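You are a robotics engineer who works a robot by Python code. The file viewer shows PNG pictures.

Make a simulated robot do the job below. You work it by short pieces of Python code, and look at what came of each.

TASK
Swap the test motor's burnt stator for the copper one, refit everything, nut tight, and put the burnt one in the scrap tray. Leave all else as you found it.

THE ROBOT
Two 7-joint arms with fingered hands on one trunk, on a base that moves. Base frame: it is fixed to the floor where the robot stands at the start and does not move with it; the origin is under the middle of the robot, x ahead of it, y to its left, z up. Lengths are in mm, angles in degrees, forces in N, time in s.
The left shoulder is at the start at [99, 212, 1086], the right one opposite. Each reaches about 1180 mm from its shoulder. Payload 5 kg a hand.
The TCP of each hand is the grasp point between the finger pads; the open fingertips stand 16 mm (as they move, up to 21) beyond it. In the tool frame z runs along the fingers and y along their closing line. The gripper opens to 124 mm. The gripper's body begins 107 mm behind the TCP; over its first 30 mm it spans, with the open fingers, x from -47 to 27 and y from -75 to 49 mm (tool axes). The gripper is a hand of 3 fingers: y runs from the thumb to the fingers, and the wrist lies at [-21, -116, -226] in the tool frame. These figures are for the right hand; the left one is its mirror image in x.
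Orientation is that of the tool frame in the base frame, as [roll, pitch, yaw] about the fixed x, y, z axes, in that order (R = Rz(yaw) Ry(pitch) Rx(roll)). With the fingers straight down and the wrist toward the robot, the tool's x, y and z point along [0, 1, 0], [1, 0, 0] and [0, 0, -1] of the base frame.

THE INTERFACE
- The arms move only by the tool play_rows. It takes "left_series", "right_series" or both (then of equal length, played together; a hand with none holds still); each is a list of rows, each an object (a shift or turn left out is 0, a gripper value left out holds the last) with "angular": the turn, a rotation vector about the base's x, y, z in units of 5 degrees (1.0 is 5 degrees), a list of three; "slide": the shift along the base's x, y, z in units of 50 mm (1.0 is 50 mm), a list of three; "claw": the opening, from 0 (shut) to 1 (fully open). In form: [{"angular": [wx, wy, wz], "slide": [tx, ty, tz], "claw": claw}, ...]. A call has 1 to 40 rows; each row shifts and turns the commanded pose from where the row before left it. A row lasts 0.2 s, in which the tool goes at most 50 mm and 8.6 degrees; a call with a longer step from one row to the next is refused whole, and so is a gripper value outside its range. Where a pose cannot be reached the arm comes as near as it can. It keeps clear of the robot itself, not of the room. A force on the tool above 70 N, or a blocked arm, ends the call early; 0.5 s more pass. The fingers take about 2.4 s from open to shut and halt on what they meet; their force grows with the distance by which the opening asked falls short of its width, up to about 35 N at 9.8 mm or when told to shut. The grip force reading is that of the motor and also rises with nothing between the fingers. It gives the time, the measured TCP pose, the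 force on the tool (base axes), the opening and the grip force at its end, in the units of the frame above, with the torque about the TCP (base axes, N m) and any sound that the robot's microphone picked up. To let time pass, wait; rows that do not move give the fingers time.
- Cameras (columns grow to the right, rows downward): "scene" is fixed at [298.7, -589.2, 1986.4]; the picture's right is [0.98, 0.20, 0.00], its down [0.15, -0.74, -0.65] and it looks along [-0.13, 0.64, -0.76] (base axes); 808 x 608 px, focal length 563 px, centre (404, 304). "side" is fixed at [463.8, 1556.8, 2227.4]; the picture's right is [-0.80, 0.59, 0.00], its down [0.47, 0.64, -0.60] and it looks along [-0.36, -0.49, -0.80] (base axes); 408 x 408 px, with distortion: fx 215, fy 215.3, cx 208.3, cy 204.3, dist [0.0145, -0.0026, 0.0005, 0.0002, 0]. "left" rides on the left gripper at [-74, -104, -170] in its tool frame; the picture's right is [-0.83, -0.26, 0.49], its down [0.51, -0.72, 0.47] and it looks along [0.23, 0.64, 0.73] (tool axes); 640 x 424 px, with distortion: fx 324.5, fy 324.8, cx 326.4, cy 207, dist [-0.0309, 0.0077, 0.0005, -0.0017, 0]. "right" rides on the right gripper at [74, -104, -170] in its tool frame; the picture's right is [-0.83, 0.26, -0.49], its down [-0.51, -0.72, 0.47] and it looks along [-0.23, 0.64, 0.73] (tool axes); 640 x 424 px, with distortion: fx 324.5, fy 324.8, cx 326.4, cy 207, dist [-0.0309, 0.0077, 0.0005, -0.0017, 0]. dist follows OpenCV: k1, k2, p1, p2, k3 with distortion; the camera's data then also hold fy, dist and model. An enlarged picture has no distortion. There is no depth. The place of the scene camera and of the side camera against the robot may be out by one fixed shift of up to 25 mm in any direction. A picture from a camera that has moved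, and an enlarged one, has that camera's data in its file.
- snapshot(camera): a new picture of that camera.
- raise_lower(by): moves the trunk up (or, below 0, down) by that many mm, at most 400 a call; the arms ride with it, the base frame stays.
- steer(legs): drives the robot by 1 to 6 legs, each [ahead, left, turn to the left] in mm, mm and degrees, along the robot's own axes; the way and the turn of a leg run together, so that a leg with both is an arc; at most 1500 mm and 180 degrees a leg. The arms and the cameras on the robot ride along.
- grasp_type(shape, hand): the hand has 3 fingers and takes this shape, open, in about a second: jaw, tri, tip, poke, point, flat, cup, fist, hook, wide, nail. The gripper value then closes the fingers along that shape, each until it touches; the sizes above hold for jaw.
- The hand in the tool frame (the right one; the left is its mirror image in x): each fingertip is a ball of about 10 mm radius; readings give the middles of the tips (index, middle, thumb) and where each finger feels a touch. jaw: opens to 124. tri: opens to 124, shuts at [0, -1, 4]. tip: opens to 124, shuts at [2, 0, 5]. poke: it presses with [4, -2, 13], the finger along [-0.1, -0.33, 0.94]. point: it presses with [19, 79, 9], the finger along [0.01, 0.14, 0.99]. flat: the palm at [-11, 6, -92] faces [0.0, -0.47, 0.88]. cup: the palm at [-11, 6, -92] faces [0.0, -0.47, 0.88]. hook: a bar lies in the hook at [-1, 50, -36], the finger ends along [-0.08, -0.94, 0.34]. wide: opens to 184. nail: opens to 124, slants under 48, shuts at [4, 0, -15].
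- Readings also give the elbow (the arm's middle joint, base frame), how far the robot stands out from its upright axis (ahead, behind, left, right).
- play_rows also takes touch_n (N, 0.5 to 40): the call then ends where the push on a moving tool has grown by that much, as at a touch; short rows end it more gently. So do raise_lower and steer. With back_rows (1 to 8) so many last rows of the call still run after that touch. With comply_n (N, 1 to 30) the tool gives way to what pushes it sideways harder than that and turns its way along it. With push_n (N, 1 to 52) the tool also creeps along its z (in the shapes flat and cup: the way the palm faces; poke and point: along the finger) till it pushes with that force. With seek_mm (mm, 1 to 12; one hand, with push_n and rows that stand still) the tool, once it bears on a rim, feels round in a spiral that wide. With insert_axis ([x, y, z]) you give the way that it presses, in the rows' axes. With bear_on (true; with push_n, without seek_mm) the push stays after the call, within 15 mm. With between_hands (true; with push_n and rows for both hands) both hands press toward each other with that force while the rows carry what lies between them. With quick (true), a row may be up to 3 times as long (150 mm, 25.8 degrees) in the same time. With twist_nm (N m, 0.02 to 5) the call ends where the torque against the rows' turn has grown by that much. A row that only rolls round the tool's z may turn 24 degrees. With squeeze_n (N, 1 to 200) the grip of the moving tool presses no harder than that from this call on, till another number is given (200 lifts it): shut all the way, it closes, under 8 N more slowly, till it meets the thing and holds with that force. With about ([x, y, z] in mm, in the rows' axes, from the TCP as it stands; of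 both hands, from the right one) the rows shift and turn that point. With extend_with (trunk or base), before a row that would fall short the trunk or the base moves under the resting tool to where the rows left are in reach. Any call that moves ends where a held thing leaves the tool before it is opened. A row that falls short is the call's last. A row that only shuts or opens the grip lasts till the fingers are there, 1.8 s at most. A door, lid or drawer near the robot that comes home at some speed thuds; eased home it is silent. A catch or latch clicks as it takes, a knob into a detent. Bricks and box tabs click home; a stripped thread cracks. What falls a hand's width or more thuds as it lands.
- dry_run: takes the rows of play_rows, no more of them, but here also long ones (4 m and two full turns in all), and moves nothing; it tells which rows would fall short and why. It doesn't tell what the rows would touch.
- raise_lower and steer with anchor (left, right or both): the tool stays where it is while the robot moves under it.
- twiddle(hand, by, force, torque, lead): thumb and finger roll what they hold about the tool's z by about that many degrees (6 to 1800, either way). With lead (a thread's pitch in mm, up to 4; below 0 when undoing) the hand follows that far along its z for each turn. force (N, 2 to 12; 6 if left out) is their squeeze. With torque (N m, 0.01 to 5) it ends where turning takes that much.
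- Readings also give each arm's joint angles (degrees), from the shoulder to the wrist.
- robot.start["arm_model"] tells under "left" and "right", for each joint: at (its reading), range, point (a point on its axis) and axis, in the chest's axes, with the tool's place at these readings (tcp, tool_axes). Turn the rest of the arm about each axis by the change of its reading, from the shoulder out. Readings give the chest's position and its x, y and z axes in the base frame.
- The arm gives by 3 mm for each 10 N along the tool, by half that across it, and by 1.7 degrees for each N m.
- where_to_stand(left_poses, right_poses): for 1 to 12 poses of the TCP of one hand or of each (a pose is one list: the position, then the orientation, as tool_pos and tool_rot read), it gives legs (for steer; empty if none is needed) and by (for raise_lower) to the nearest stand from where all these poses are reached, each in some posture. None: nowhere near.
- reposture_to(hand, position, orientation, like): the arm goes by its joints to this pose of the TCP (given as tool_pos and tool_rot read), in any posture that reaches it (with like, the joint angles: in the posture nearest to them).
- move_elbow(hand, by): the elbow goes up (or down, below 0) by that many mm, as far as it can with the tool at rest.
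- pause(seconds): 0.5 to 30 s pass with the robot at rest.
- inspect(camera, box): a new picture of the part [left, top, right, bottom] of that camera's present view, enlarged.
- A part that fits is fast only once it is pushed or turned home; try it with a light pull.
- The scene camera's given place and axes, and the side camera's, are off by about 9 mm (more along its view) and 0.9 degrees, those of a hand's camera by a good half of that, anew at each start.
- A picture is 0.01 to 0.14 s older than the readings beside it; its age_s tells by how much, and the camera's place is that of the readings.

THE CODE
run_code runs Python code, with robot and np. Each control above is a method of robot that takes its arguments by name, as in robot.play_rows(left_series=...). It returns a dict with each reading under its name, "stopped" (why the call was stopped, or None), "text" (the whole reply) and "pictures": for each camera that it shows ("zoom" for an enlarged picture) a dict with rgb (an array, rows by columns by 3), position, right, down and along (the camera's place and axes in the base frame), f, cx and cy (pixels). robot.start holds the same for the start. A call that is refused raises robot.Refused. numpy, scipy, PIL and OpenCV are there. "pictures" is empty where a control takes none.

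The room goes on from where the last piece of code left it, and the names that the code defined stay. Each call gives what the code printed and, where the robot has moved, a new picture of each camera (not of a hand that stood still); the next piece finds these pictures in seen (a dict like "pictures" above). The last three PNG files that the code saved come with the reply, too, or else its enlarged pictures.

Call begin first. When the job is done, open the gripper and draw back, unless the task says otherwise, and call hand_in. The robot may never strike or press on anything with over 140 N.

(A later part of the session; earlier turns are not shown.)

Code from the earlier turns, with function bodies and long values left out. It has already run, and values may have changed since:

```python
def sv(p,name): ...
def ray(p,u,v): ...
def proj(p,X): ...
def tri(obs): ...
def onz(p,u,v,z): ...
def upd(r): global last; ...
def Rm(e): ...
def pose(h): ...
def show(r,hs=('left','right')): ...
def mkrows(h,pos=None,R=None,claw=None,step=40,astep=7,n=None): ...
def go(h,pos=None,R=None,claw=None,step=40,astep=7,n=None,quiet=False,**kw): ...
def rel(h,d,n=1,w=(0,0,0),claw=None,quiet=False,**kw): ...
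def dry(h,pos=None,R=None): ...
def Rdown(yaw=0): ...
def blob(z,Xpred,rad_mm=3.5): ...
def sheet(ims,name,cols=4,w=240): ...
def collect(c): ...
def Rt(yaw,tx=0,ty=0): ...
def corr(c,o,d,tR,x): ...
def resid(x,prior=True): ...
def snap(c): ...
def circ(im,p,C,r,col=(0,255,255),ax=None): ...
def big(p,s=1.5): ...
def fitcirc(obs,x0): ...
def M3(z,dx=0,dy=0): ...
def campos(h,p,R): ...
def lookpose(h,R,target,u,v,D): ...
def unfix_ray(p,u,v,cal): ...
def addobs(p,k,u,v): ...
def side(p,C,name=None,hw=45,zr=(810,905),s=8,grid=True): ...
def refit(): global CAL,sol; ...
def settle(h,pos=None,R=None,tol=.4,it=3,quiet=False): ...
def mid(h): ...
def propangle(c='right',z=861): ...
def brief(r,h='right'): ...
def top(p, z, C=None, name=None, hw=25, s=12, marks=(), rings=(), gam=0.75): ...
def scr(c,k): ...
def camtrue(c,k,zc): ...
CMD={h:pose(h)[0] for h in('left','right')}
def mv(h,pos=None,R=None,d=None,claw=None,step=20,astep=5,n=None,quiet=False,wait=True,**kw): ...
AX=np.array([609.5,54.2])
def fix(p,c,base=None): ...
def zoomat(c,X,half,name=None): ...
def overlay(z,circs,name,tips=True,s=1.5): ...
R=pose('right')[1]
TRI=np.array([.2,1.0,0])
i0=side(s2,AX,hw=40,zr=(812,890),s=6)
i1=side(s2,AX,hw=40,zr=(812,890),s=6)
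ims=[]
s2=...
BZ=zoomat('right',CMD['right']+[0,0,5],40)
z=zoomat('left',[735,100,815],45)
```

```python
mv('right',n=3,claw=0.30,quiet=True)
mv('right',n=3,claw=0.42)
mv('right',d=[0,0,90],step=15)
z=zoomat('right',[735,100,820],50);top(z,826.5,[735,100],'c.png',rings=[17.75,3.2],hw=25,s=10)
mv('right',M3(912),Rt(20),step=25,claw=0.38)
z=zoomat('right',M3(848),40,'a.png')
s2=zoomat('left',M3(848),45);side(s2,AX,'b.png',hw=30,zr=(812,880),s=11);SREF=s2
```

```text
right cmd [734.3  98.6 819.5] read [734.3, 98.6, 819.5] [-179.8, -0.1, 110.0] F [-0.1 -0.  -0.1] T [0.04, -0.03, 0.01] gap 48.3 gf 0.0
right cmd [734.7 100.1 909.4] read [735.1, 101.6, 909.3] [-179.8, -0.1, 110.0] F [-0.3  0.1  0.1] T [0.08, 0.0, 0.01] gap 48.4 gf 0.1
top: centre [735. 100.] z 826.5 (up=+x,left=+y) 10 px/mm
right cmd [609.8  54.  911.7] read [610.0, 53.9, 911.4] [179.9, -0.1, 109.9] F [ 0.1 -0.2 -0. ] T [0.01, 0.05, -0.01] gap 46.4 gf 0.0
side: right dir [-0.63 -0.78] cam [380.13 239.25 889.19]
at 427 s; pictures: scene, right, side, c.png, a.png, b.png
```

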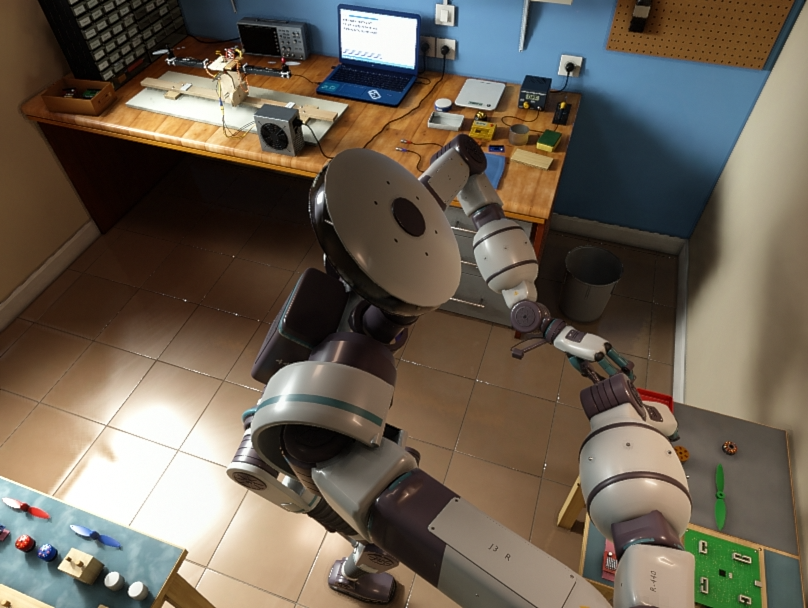

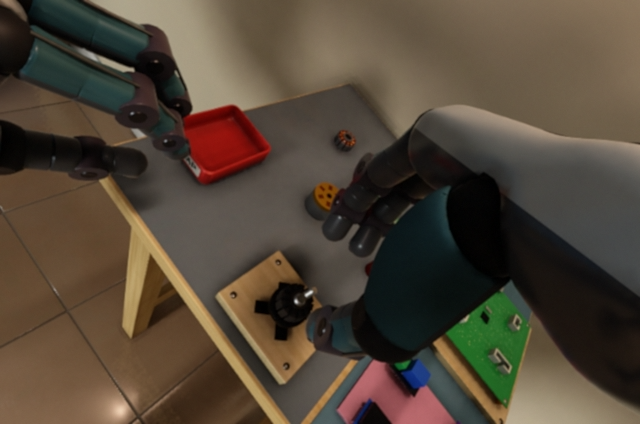

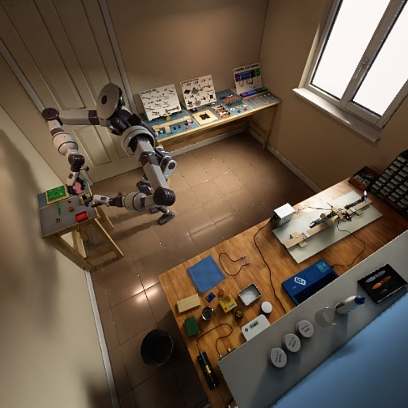

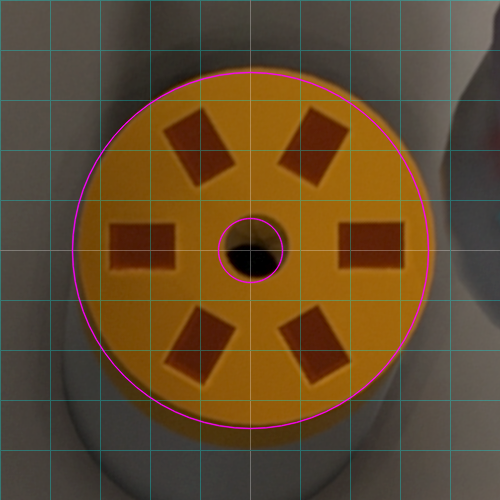

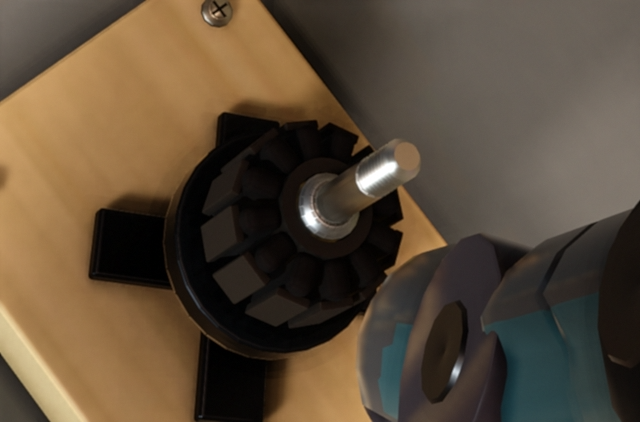

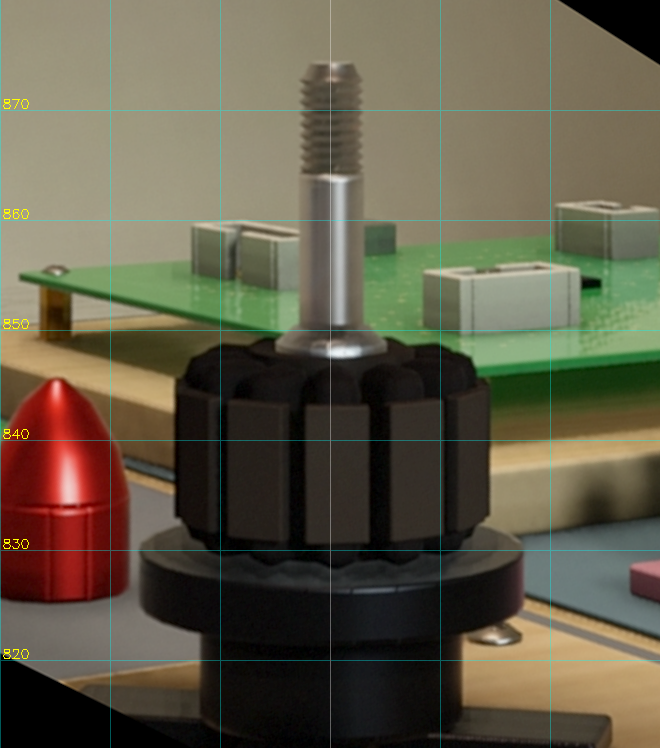

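```python
BELL=np.array([735.2,99.3]);R=pose('right')[1]
mv('right',M3(868)-R.apply(TRI),step=12)
mv('right',M3(847)-R.apply(TRI),step=5,touch_n=3)
mv('right',n=8,claw=0.0,squeeze_n=12)
SG=(CMD['right'].copy(),pose('right')[1])
s2=zoomat('left',M3(850),55);i0=side(s2,AX,hw=40,zr=(812,890),s=6)
for i in range(2): mv('right',d=[0,0,2.5],n=2)
s2=zoomat('left',M3(850),55);i1=side(s2,AX,hw=40,zr=(812,890),s=6)
sheet([i0,i1],'b.png',2,480)
```

```text
right cmd [608.7  53.3 868.1] read [608.8, 52.7, 868.2] [179.9, -0.1, 109.9] F [ 0.1 -0.1  0.4] T [-0.01, 0.0, -0.01] gap 46.4 gf 0.1
right cmd [608.8  54.  847. ] read [609.5, 54.9, 847.2] [179.9, -0.1, 109.9] F [-0.   0.2  0.2] T [-0.01, 0.0, 0.04] gap 46.4 gf 0.1
right cmd [608.9  54.2 847.1] read [609.3, 54.9, 847.2] [179.9, -0.1, 109.9] F [-0.9 -0.2 -0.1] T [0.02, 0.02, 0.0] gap 18.3 gf 8.1
    tips [[13.6, 17.9, 5.3], [-12.4, 16.9, 5.2], [-0.7, -21.0, 4.1]] touch [[7.5, 12.4, 5.3], [-8.5, 12.0, 4.7], [-0.8, -13.8, 3.6]]
right cmd [609.1  54.3 849.3] read [610.2, 55.0, 848.2] [179.9, -0.1, 109.9] F [-0.5 -0.1 -0.4] T [0.03, 0.0, 0.0] gap 18.3 gf 8.0
    tips [[13.6, 17.9, 5.3], [-12.4, 16.9, 5.2], [-0.7, -21.0, 4.1]] touch [[8.7, 12.2, 5.2], [-7.7, 11.9, 4.5], [-0.6, -13.7, 3.9]]
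right cmd [609.2  54.3 851.8] read [609.0, 54.3, 851.4] [179.9, -0.1, 109.9] F [-1.3  0.8 -1. ] T [0.01, -0.01, 0.01] gap 20.1 gf 8.4
    tips [[12.0, 19.1, 5.6], [-11.9, 17.8, 4.8], [0.6, -21.9, 3.3]] touch [[9.1, 12.6, 4.9], [-7.0, 12.3, 4.9], [-0.8, -13.6, 3.2]]
at 437 s; pictures: scene, right, side, b.png
```

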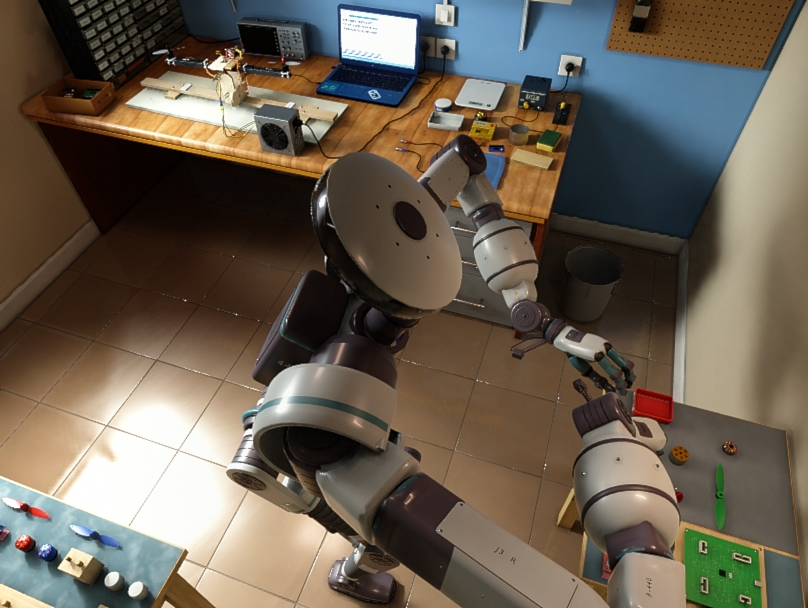

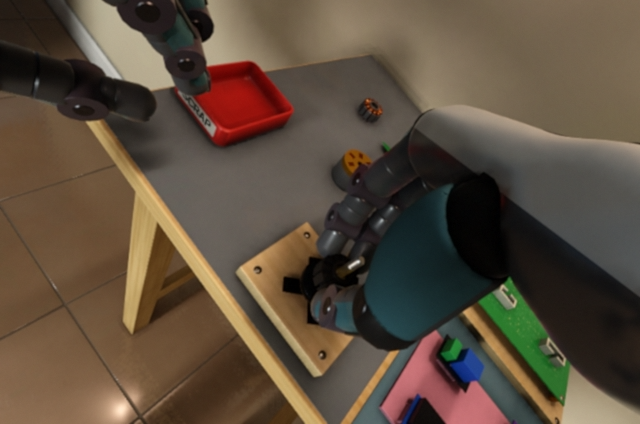

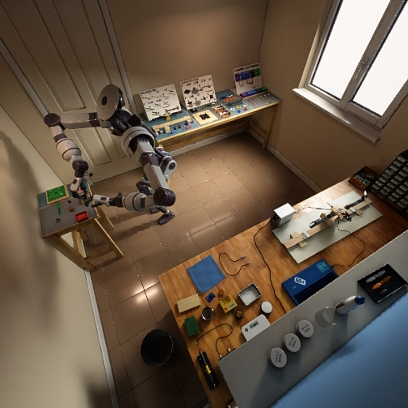

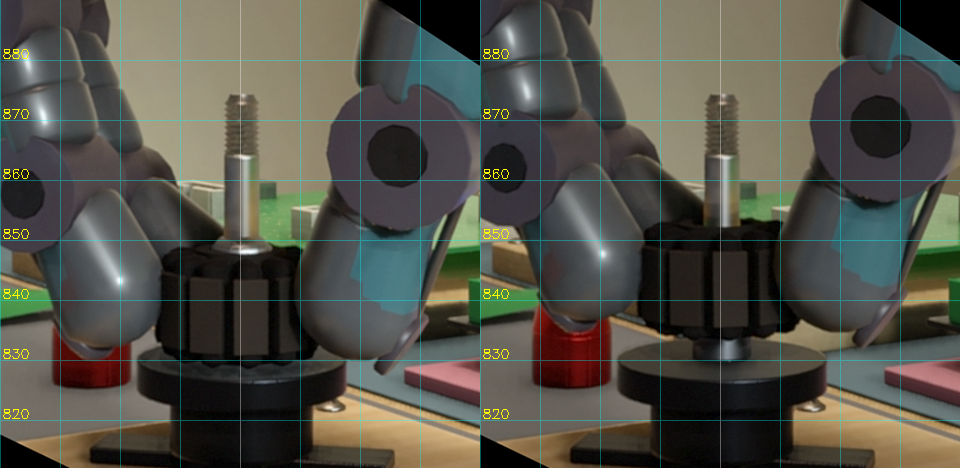

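```python
for i in range(3):
    r=mv('right',d=[0,0,17],n=8,touch_n=6)
    if r['stopped']: break
s2=zoomat('left',M3(862),65);side(s2,AX,'a.png',hw=40,zr=(815,915),s=7)
SZ=zoomat('right',CMD['right']+[0,0,-5],50,'b.png')
LOBS=(CMD['left'].copy(),pose('left')[1])
z=zoomat('right',[690,216,815],70,'c.png');TZ=z
```

```text
right cmd [609.2  54.3 868.6] read [609.6, 54.1, 867.6] [179.9, -0.1, 109.9] F [ 0.4  0.3 -0.1] T [0.02, 0.04, 0.0] gap 19.0 gf 12.1
    tips [[12.0, 19.1, 5.6], [-12.9, 17.4, 4.9], [0.3, -21.4, 3.2]] touch [[8.0, 12.4, 4.7], [-7.6, 13.2, 4.9], [-1.6, -13.1, 3.4]]
right cmd [609.5  54.4 885.6] read [611.1, 55.2, 885.6] [179.9, -0.1, 109.9] F [ 0.2 -0.1 -0.1] T [-0.02, -0.02, 0.02] gap 19.0 gf 12.2
    tips [[12.0, 19.1, 5.6], [-12.9, 17.4, 4.9], [0.3, -21.4, 3.2]] touch [[8.2, 12.2, 5.2], [-7.7, 13.0, 5.5], [-1.7, -13.1, 2.6]]
right cmd [609.4  54.4 902.6] read [608.4, 54.3, 902.7] [179.9, -0.1, 109.9] F [-0.2  0.3 -0.9] T [0.0, 0.02, -0.01] gap 19.0 gf 12.1
    tips [[12.0, 19.1, 5.6], [-12.9, 17.4, 4.9], [0.3, -21.4, 3.2]] touch [[7.7, 11.8, 4.7], [-8.0, 13.1, 5.1], [-0.8, -12.9, 3.1]]
side: right dir [-0.63 -0.78] cam [380.17 239.29 889.19]
at 444 s; pictures: scene, right, side, a.png, b.png, c.png
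```

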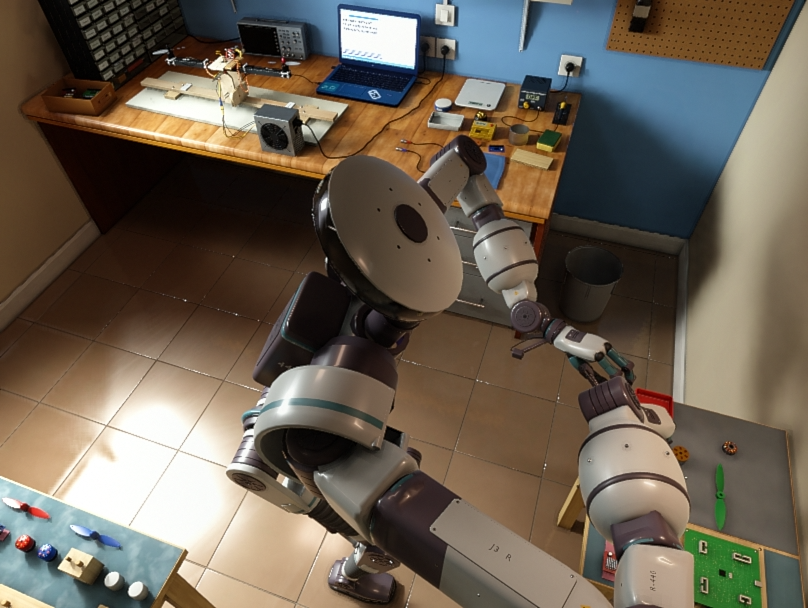

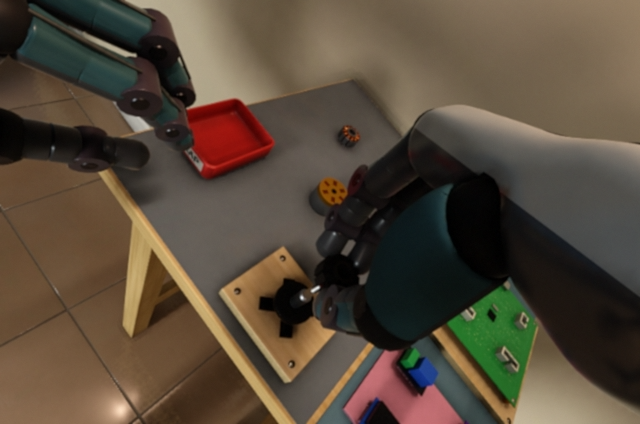

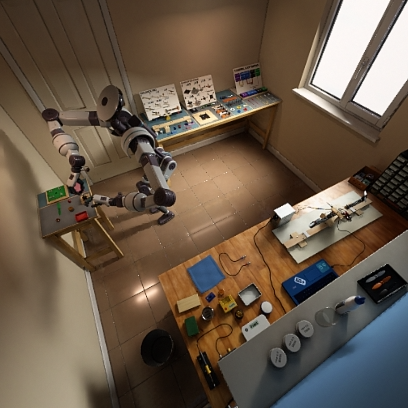

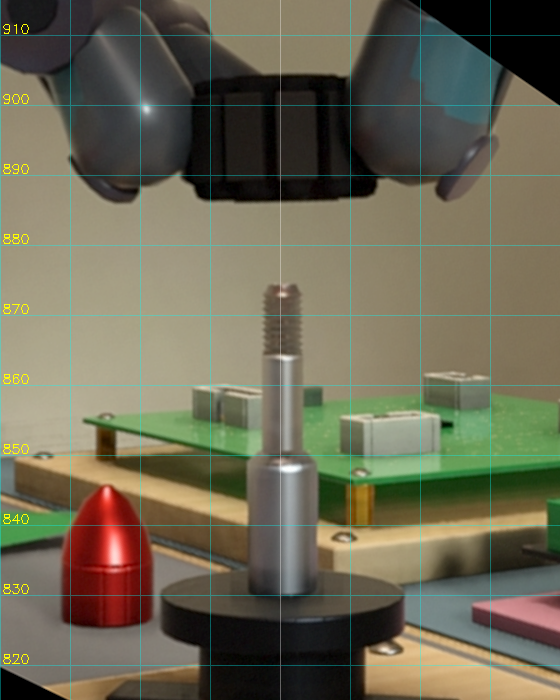

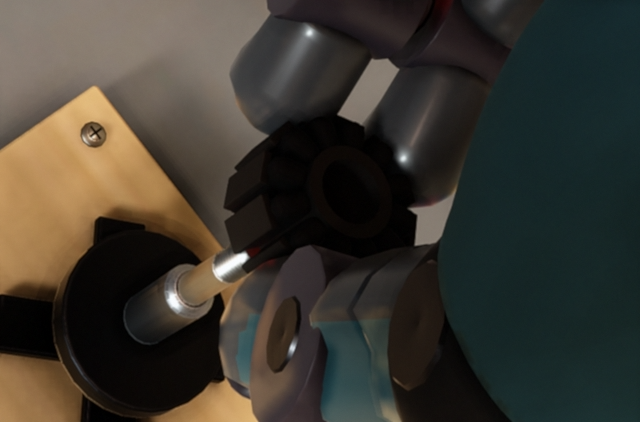

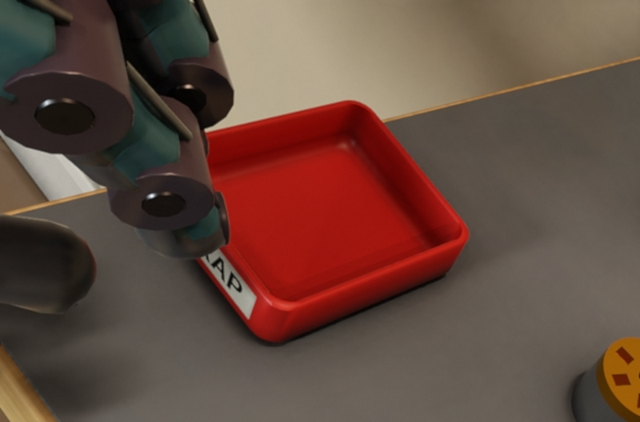

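```python
print('tray',[onz(TZ,u,v,820).round() for u,v in((353,100),(469,232),(285,310))])
R=pose('right')[1]
print(dry('right',[790,180,902],R).split('\n')[0]);print(dry('right',[790,180,815],R).split('\n')[0])
mv('right',[790,180,902],step=18)
mv('right',[790,180,835],step=12)
sv(snap('right'),'a.png')
mv('right',[790,180,812],step=1.5,touch_n=2)
BURNT=(CMD['right'].copy(),pose('right')[1])
```

```text
tray [array([734., 250., 820.]), array([730., 184., 820.]), array([649., 191., 820.])]
every row is in reach
every row is in reach
right cmd [790.1 179.6 901.6] read [790.2, 179.1, 901.3] [179.9, -0.1, 109.9] F [ 0.2 -0.4 -0.2] T [-0.01, 0.01, 0.02] gap 18.7 gf 11.7
    tips [[12.0, 19.1, 5.6], [-12.8, 17.4, 4.7], [-0.4, -23.3, 4.0]] touch [[8.0, 12.1, 5.0], [-8.5, 11.7, 3.7], [-1.9, -12.9, 3.9]]
right cmd [789.6 181.  834.8] read [789.1, 182.0, 834.6] [179.9, -0.1, 109.9] F [ 0.4  0.1 -0.5] T [0.01, 0.02, 0.04] gap 18.7 gf 12.1
    tips [[12.0, 19.1, 5.6], [-12.8, 17.4, 4.7], [-0.4, -23.3, 4.0]] touch [[7.6, 11.6, 4.9], [-7.8, 12.7, 4.2], [-1.2, -13.8, 3.9]]
right cmd [789.5 180.  816.5] read [789.5, 180.0, 816.5] [179.9, -0.1, 109.9] F [0.4 0.5 0.6] T [-0.02, -0.05, 0.0] gap 19.2 gf 11.5
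   STOP stopped in row 16 (right hand): the force on the tool changed by as much as was asked; the commanded pose now lies on the row's line, as far along as the tool got
    tips [[12.0, 19.1, 5.6], [-12.8, 17.4, 4.7], [0.6, -22.0, 3.1]] touch [[8.3, 12.6, 4.6], [-8.3, 12.3, 3.8], [-1.1, -14.0, 2.9]]
at 454 s; pictures: scene, right, side, a.png
```

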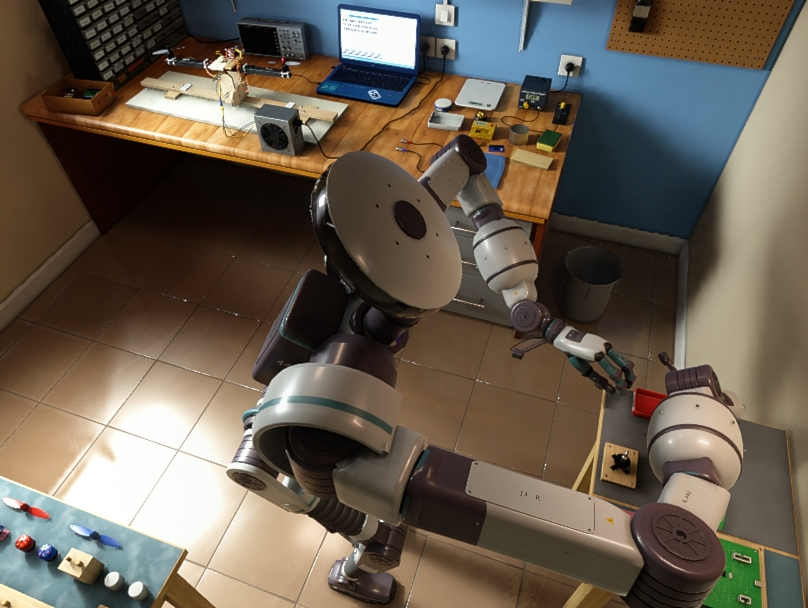

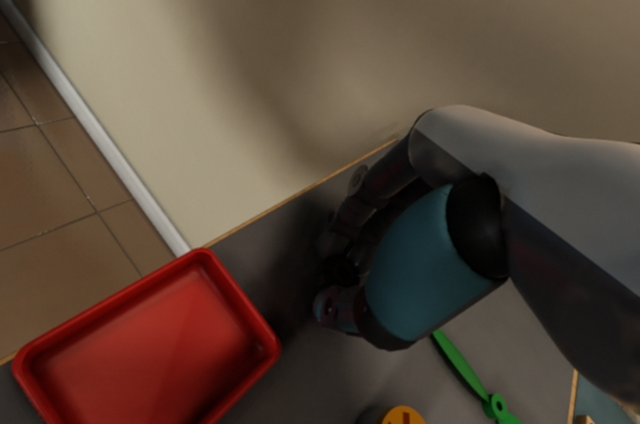

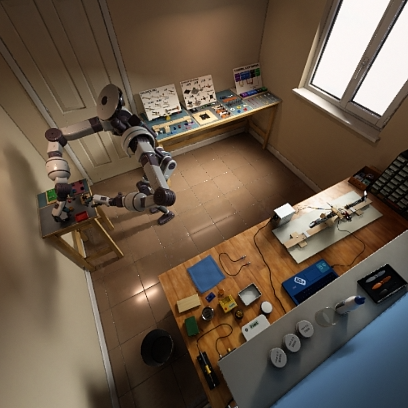

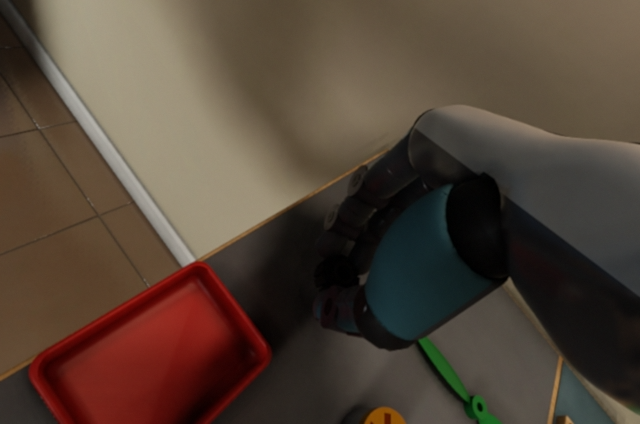

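```python
mv('right',d=[0,0,.5],n=1,quiet=True)
mv('right',n=3,claw=0.24,quiet=True)
mv('right',n=2,claw=0.33)
mv('right',d=[0,0,50],step=10)
mv('right',[847,142,866],step=15,claw=0.37)
z=zoomat('right',[848,142,815],40);top(z,818,[848,142],'a.png',rings=[5.1,7.4],hw=22,s=12)
z=zoomat('right',[790,180,815],50);top(z,818,[790,180],'b.png',rings=[5.1,7.4],hw=22,s=12,gam=.5);
```

```text
right cmd [789.6 179.9 816.6] read [789.6, 179.8, 816.5] [179.9, -0.1, 109.9] F [0.1 0.5 0.4] T [0.01, 0.02, 0.0] gap 39.9 gf 0.0
right cmd [789.3 179.7 866.7] read [788.5, 179.1, 867.0] [179.9, -0.1, 109.9] F [-0.   0.1  0.1] T [-0.04, -0.04, 0.01] gap 40.0 gf 0.1
right cmd [847.2 142.  866.2] read [847.4, 141.9, 866.3] [179.9, -0.1, 109.9] F [-0.2  0.   0.2] T [0.0, 0.0, -0.02] gap 46.3 gf 0.0
top: centre [848. 142.] z 818 (up=+x,left=+y) 12 px/mm
top: centre [790. 180.] z 818 (up=+x,left=+y) 12 px/mm
at 463 s; pictures: scene, right, side, a.png, b.png
```

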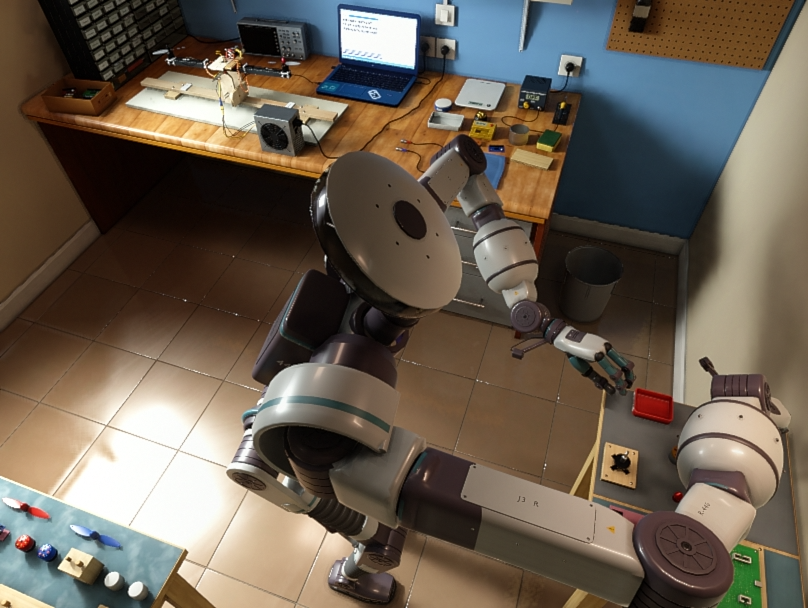

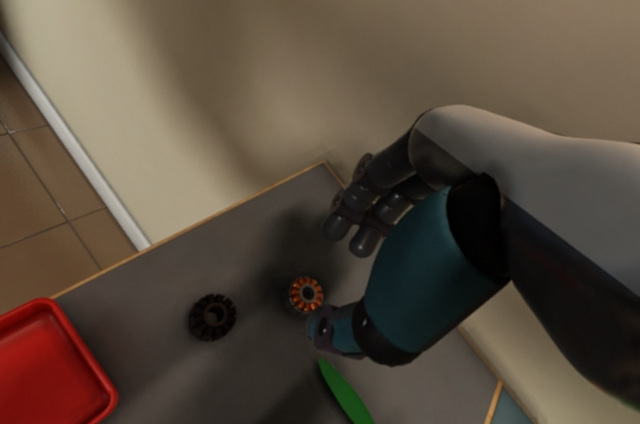

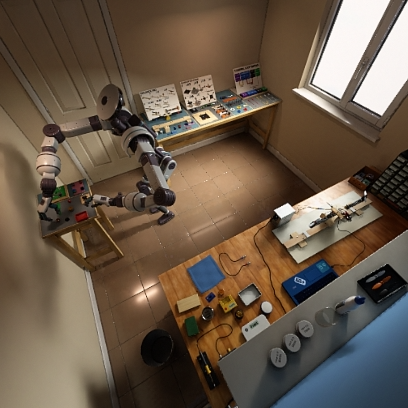

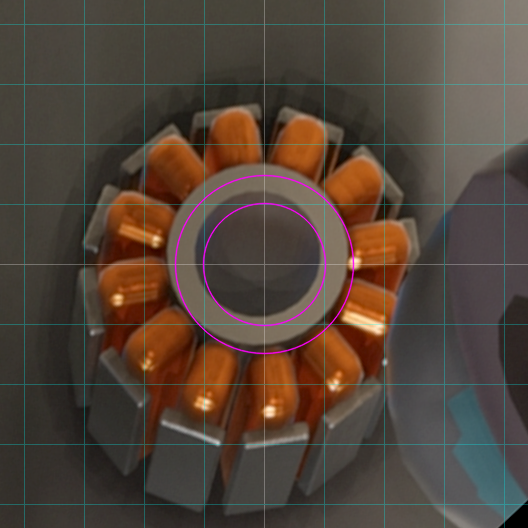

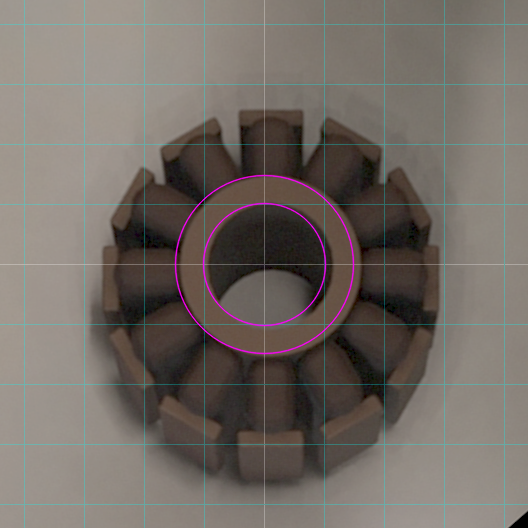

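```python
CU=np.array([848.8,142.6]);BU=np.array([789.9,179.5]);R=Rt(10)
mv('right',np.r_[CU,840]-R.apply(TRI),R,step=10)
mv('right',np.r_[CU,822]-R.apply(TRI),step=6,touch_n=3)
mv('right',np.r_[CU,813]-R.apply(TRI),step=1,touch_n=1.5)
mv('right',d=[0,0,.8],n=1)
mv('right',n=9,claw=0.0,squeeze_n=12)
z=zoomat('right',np.r_[CU,815],45,'a.png')
mv('right',d=[0,0,20],n=5)
z=zoomat('right',CMD['right'],45,'b.png')
```

```text
right cmd [847.6 142.  840.3] read [847.1, 141.6, 840.8] [-179.9, 0.1, 100.2] F [-0.3  0.1  0. ] T [0.03, 0.02, 0.0] gap 46.3 gf 0.0
right cmd [847.7 142.5 822.2] read [847.2, 143.4, 823.0] [-179.9, 0.1, 100.2] F [-0.2  0.3  0.1] T [-0.01, 0.04, 0.01] gap 46.3 gf 0.0
right cmd [846.6 142.6 817.8] read [846.6, 142.6, 817.8] [-179.9, 0.1, 100.2] F [ 0.  -0.1 -0.2] T [0.0, -0.02, -0.02] gap 46.3 gf 0.1
   STOP stopped in row 9 (right hand): the force on the tool changed by as much as was asked; the commanded pose now lies on the row's line, as far along as the tool got
right cmd [846.6 142.6 818.2] read [846.5, 142.7, 817.8] [-179.9, 0.1, 100.2] F [-0.3  0.2  0.3] T [0.03, 0.0, 0.0] gap 46.3 gf 0.0
right cmd [846.5 142.7 818.1] read [846.5, 142.7, 817.8] [-179.9, 0.1, 100.2] F [-0.3  0.2  0.1] T [-0.01, -0.02, -0.03] gap 20.2 gf 12.3
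    tips [[10.9, 16.7, 4.8], [-13.0, 17.8, 5.0], [-0.1, -23.3, 2.7]] touch [[8.1, 11.0, 4.9], [-8.4, 10.9, 4.4], [1.2, -14.8, 2.8]]
right cmd [846.9 143.1 837.5] read [848.0, 144.6, 835.9] [-179.9, 0.1, 100.2] F [-0.2  0.1 -0.7] T [0.01, 0.02, -0.03] gap 20.2 gf 12.5
    tips [[10.9, 16.7, 4.8], [-12.3, 16.4, 4.6], [-0.1, -23.3, 2.7]] touch [[7.6, 10.8, 4.9], [-9.2, 11.2, 3.7], [0.9, -14.8, 3.5]]
at 475 s; pictures: scene, right, side, a.png, b.png
```

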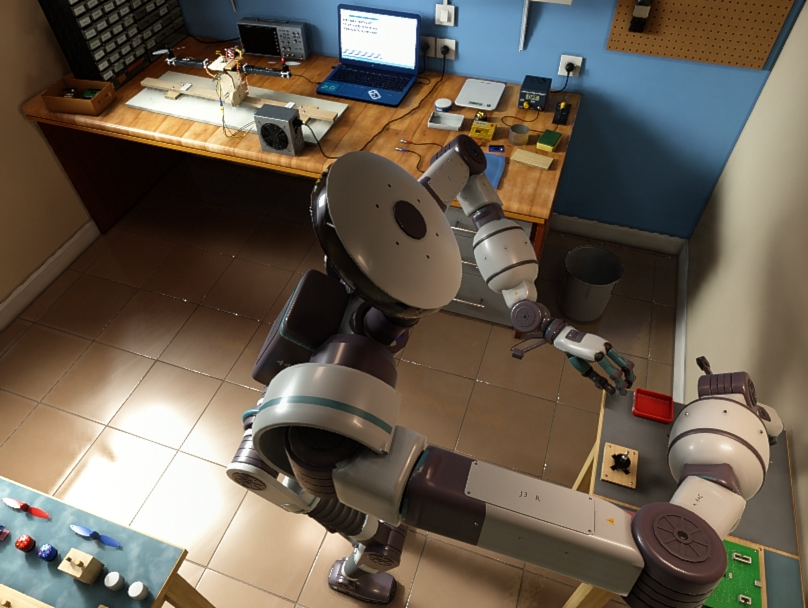

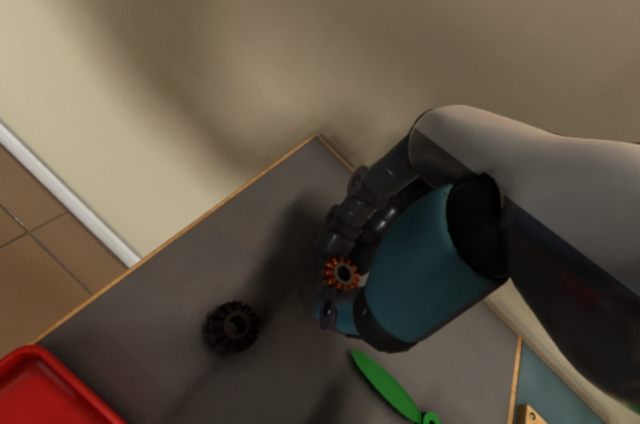

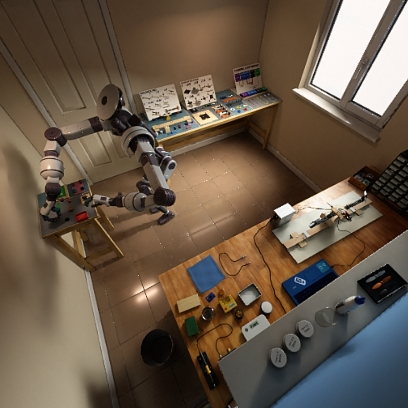

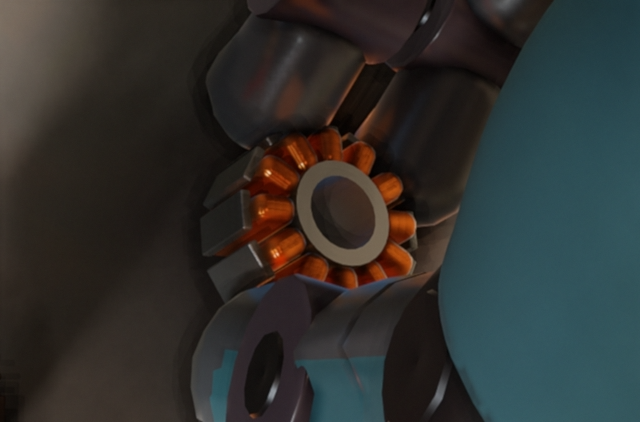

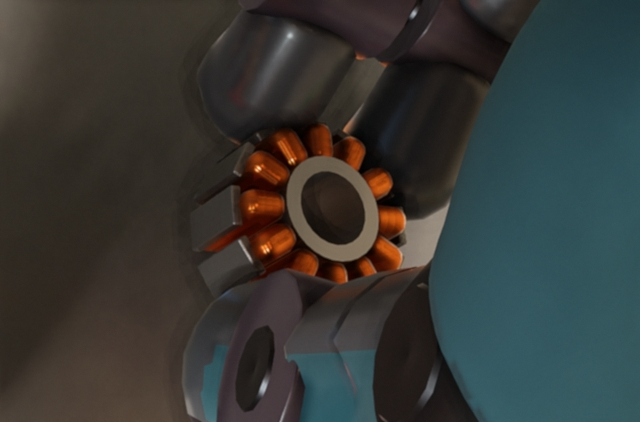

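```python
mv('right',d=[0,0,70],step=18)
R=Rt(20)
mv('right',M3(906)-R.apply([0,-.3,0]),R,step=20,astep=2)
mv('right',M3(896)-R.apply([0,-.3,0]),step=5)
def both(zc,ztop,rings,zr=(835,910),circs=(),hw=32):
    s2=zoomat('left',M3(zc),48);side(s2,AX,'a.png',hw=hw,zr=zr,s=10)
    z=zoomat('right',M3(ztop-10),48)
    top(z,ztop,AX,'b.png',rings=rings,hw=20,s=14)
    overlay(z,[(M3(874.5),2),(M3(829.7),17.3),(M3(829.7),4.9)]+list(circs),'c.png',tips=False)
    return s2,z
both(875,CMD['right'][2]+.5,[5.2,7.5]);
```

```text
right cmd [846.5 142.9 906.4] read [846.1, 142.6, 905.2] [180.0, 0.1, 100.2] F [ 0.2 -0.  -0.4] T [0.01, 0.0, 0.02] gap 20.2 gf 11.7
    tips [[10.9, 16.7, 4.8], [-12.3, 16.4, 4.6], [-0.1, -23.3, 2.7]] touch [[7.5, 10.9, 4.8], [-8.9, 9.9, 4.8], [0.7, -15.4, 2.6]]
right cmd [609.6  54.7 906.3] read [609.4, 55.1, 906.6] [-180.0, -0.3, 110.0] F [ 0.2 -0.3 -0.6] T [0.0, -0.02, 0.01] gap 20.2 gf 12.5
    tips [[12.3, 15.7, 4.3], [-12.3, 16.4, 4.6], [-0.9, -23.2, 2.5]] touch [[7.4, 11.2, 4.7], [-8.9, 11.4, 4.6], [0.3, -15.1, 2.7]]
right cmd [610.2  54.3 896. ] read [611.1, 54.2, 895.9] [-179.9, -0.2, 110.1] F [-0.   0.3 -0.7] T [-0.04, 0.01, -0.03] gap 18.6 gf 12.2
    tips [[13.9, 15.6, 4.8], [-11.9, 16.6, 5.0], [-0.8, -23.0, 2.8]] touch [[8.4, 10.2, 4.4], [-8.8, 11.0, 4.2], [0.4, -15.7, 2.7]]
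side: right dir [-0.63 -0.78] cam [380.12 238.92 889.19]
top: centre [609.5  54.2] z 896.4666666666667 (up=+x,left=+y) 14 px/mm
at 482 s; pictures: scene, right, side, a.png, b.png, c.png
```

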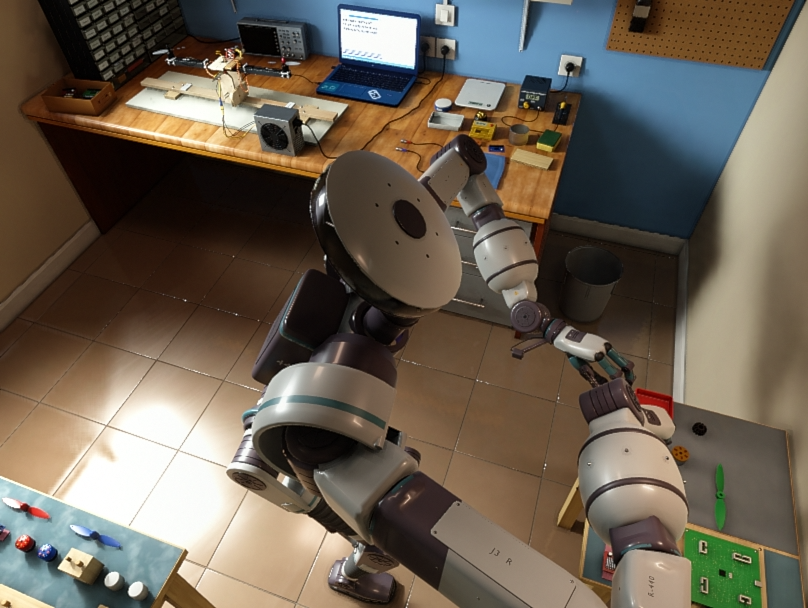

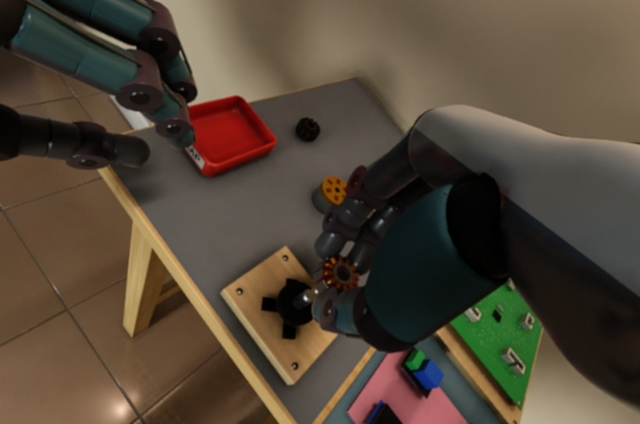

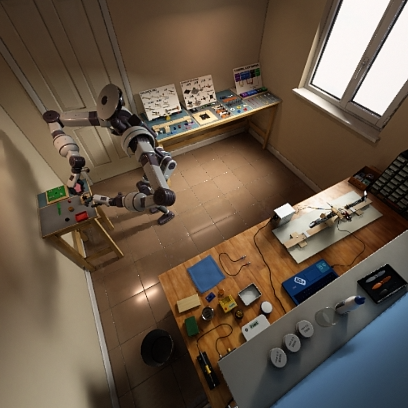

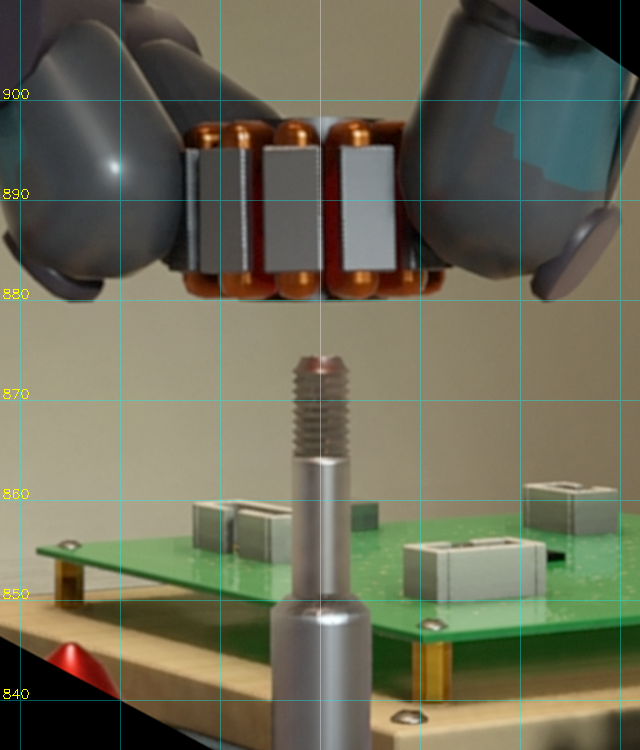

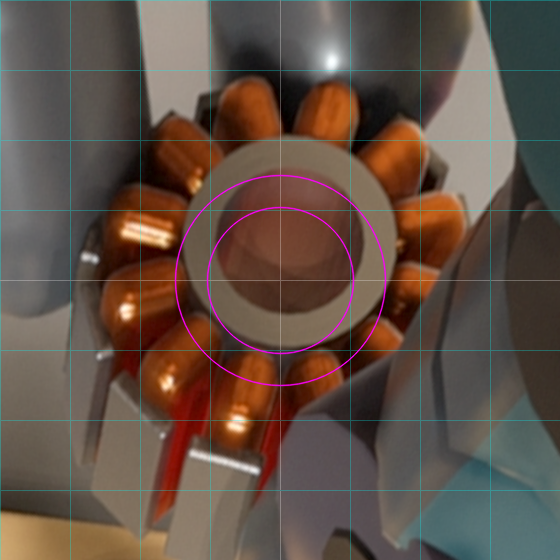

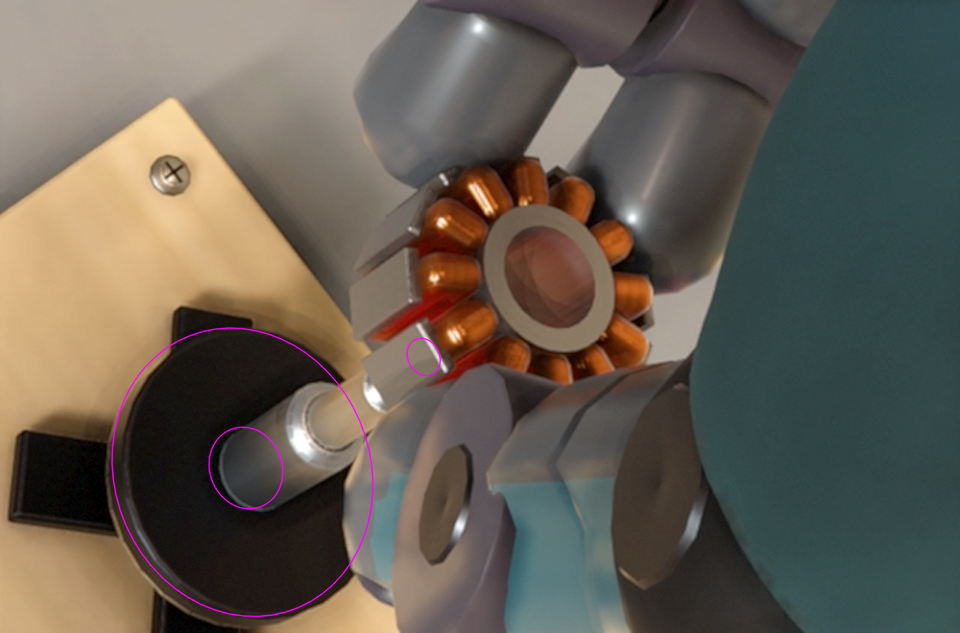

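```python
mv('right',d=[-1.0,-.2,0],n=1)
r=mv('right',d=[0,0,-14],n=10,touch_n=2.5)
if not r['stopped']: r=mv('right',d=[0,0,-13],n=8,touch_n=2.5)
both(858,CMD['right'][2]+1.5,[5.2,7.5],zr=(820,890));
```

```text
right cmd [609.3  53.7 896. ] read [609.7, 52.6, 896.1] [-179.9, -0.2, 110.1] F [-0.2 -0.2 -0.5] T [0.0, -0.03, 0.0] gap 18.6 gf 11.6
    tips [[13.9, 15.6, 4.8], [-11.9, 16.6, 5.0], [-0.8, -23.0, 2.8]] touch [[7.6, 9.5, 4.5], [-9.0, 10.6, 3.9], [1.2, -14.8, 2.6]]
right cmd [609.6  53.9 882.1] read [610.4, 54.6, 882.7] [-179.9, -0.2, 110.1] F [ 0.1 -0.2 -0.5] T [-0.01, 0.0, 0.04] gap 19.9 gf 11.4
    tips [[13.0, 16.3, 4.3], [-12.0, 16.6, 4.3], [1.0, -23.7, 2.2]] touch [[9.6, 9.6, 5.2], [-8.6, 10.5, 4.0], [2.1, -14.4, 3.8]]
right cmd [609.7  53.8 869.3] read [610.4, 53.6, 870.1] [-179.9, -0.2, 110.1] F [-0.   0.2 -0.3] T [-0.02, -0.02, -0.04] gap 19.8 gf 11.6
    tips [[12.2, 15.8, 5.0], [-12.0, 16.6, 4.3], [-0.8, -22.6, 2.8]] touch [[7.6, 10.2, 4.9], [-9.1, 10.9, 3.3], [0.4, -15.1, 2.7]]
side: right dir [-0.63 -0.78] cam [380.12 238.92 889.19]
top: centre [609.5  54.2] z 870.8 (up=+x,left=+y) 14 px/mm
at 488 s; pictures: scene, right, side, a.png, b.png, c.png
```

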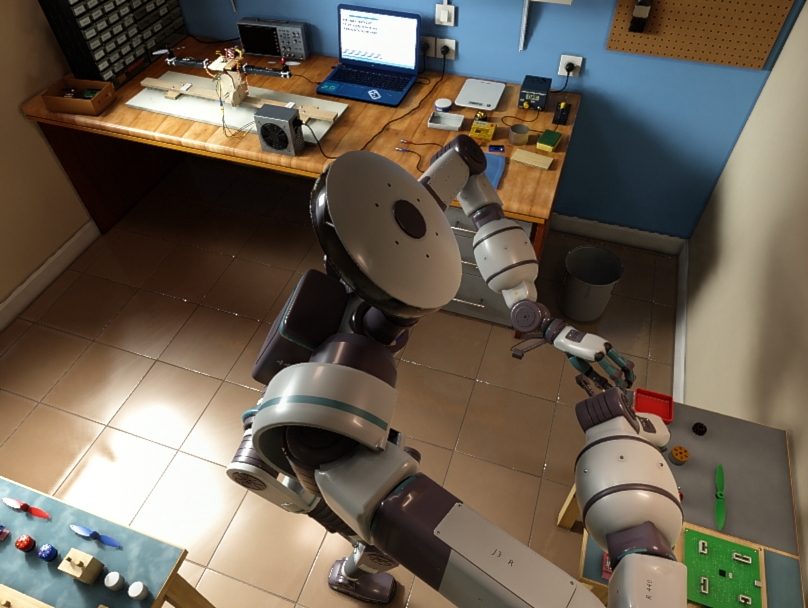

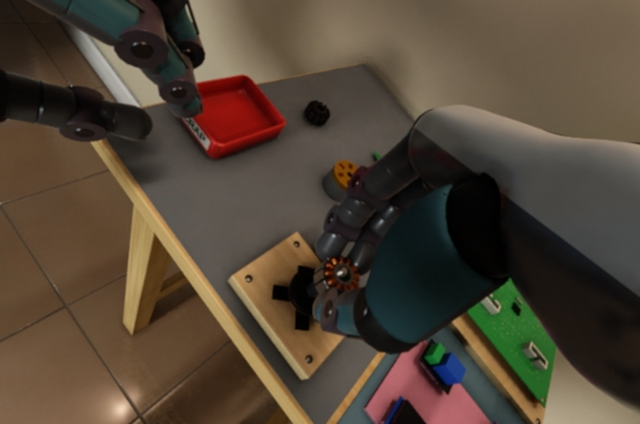

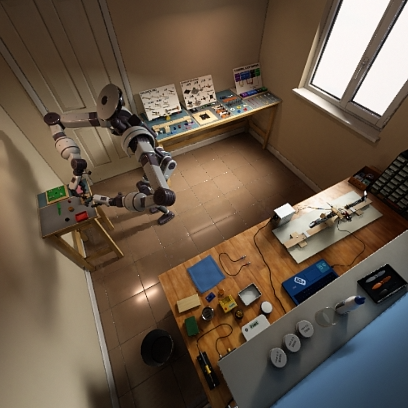

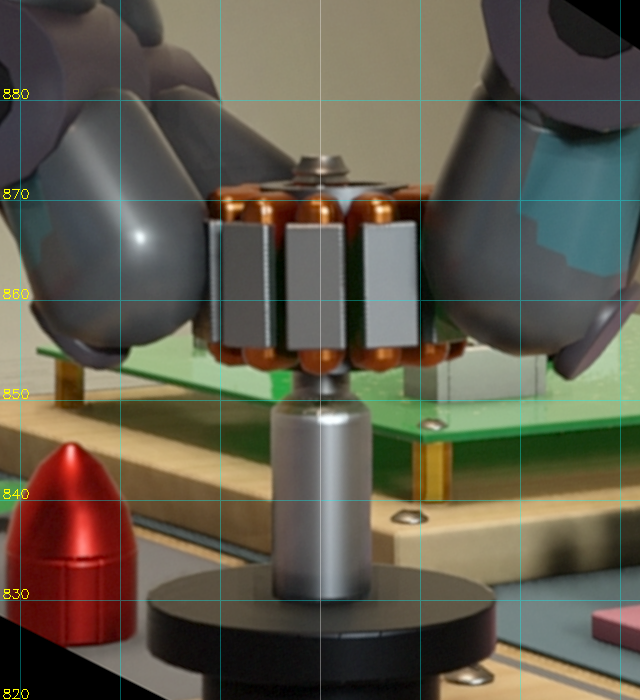

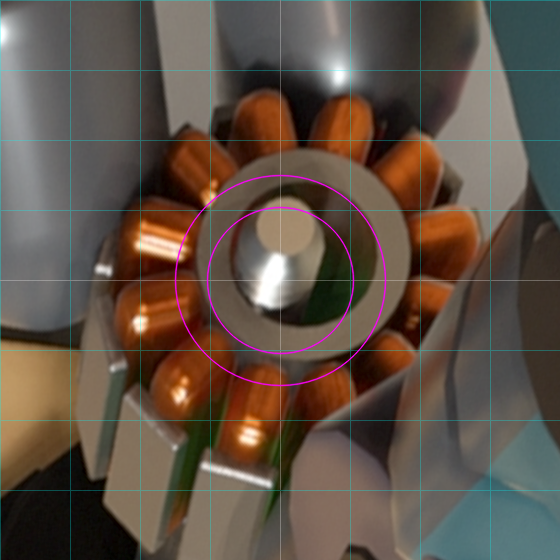

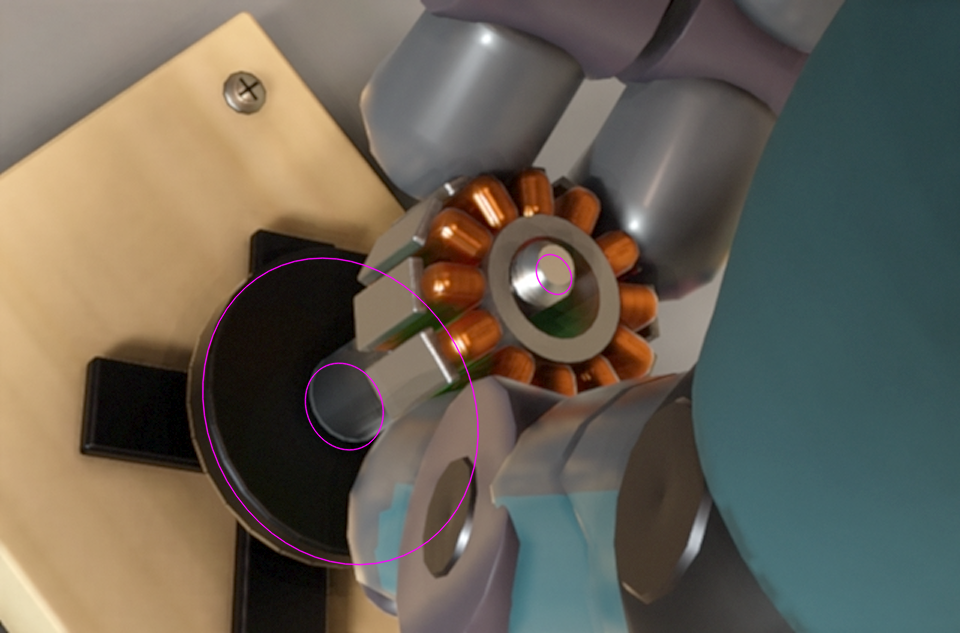

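```python
mv('right',d=[-.3,1.7,0],n=1)
r=mv('right',d=[0,0,-10],n=10,touch_n=5)
if not r['stopped']: r=mv('right',d=[0,0,-10],n=10,touch_n=5)
both(850,CMD['right'][2]+1.5,[5.2,7.5],zr=(815,885));
```

```text
right cmd [609.3  55.2 869.1] read [608.9, 53.8, 868.3] [-179.9, -0.2, 110.1] F [ 0.6  0.1 -0.2] T [0.0, -0.01, 0.01] gap 20.3 gf 12.2
    tips [[12.1, 17.4, 5.6], [-12.0, 16.6, 4.3], [0.2, -23.4, 2.3]] touch [[8.2, 11.3, 4.6], [-9.1, 11.2, 3.8], [0.3, -15.1, 3.1]]
right cmd [609.4  55.5 859.3] read [610.1, 56.6, 860.3] [-179.9, -0.1, 110.1] F [-0.5 -0.9 -0.4] T [-0.02, 0.0, 0.04] gap 20.3 gf 11.7
    tips [[11.9, 15.8, 4.8], [-12.0, 16.6, 4.3], [0.2, -23.4, 2.3]] touch [[7.4, 10.1, 5.7], [-8.6, 11.5, 4.5], [0.9, -14.5, 3.0]]
right cmd [609.9  55.5 849.2] read [611.8, 55.4, 848.4] [-179.9, -0.2, 110.1] F [-0.8 -1.3  0.2] T [-0.01, 0.03, 0.0] gap 19.1 gf 11.6
    tips [[13.5, 15.6, 5.2], [-13.1, 17.1, 3.8], [0.2, -23.4, 2.3]] touch [[8.1, 10.1, 5.3], [-9.5, 10.9, 4.0], [1.7, -15.5, 2.7]]
side: right dir [-0.63 -0.78] cam [380.08 238.88 889.23]
top: centre [609.5  54.2] z 850.6606481481481 (up=+x,left=+y) 14 px/mm
at 495 s; pictures: scene, right, side, a.png, b.png, c.png
```

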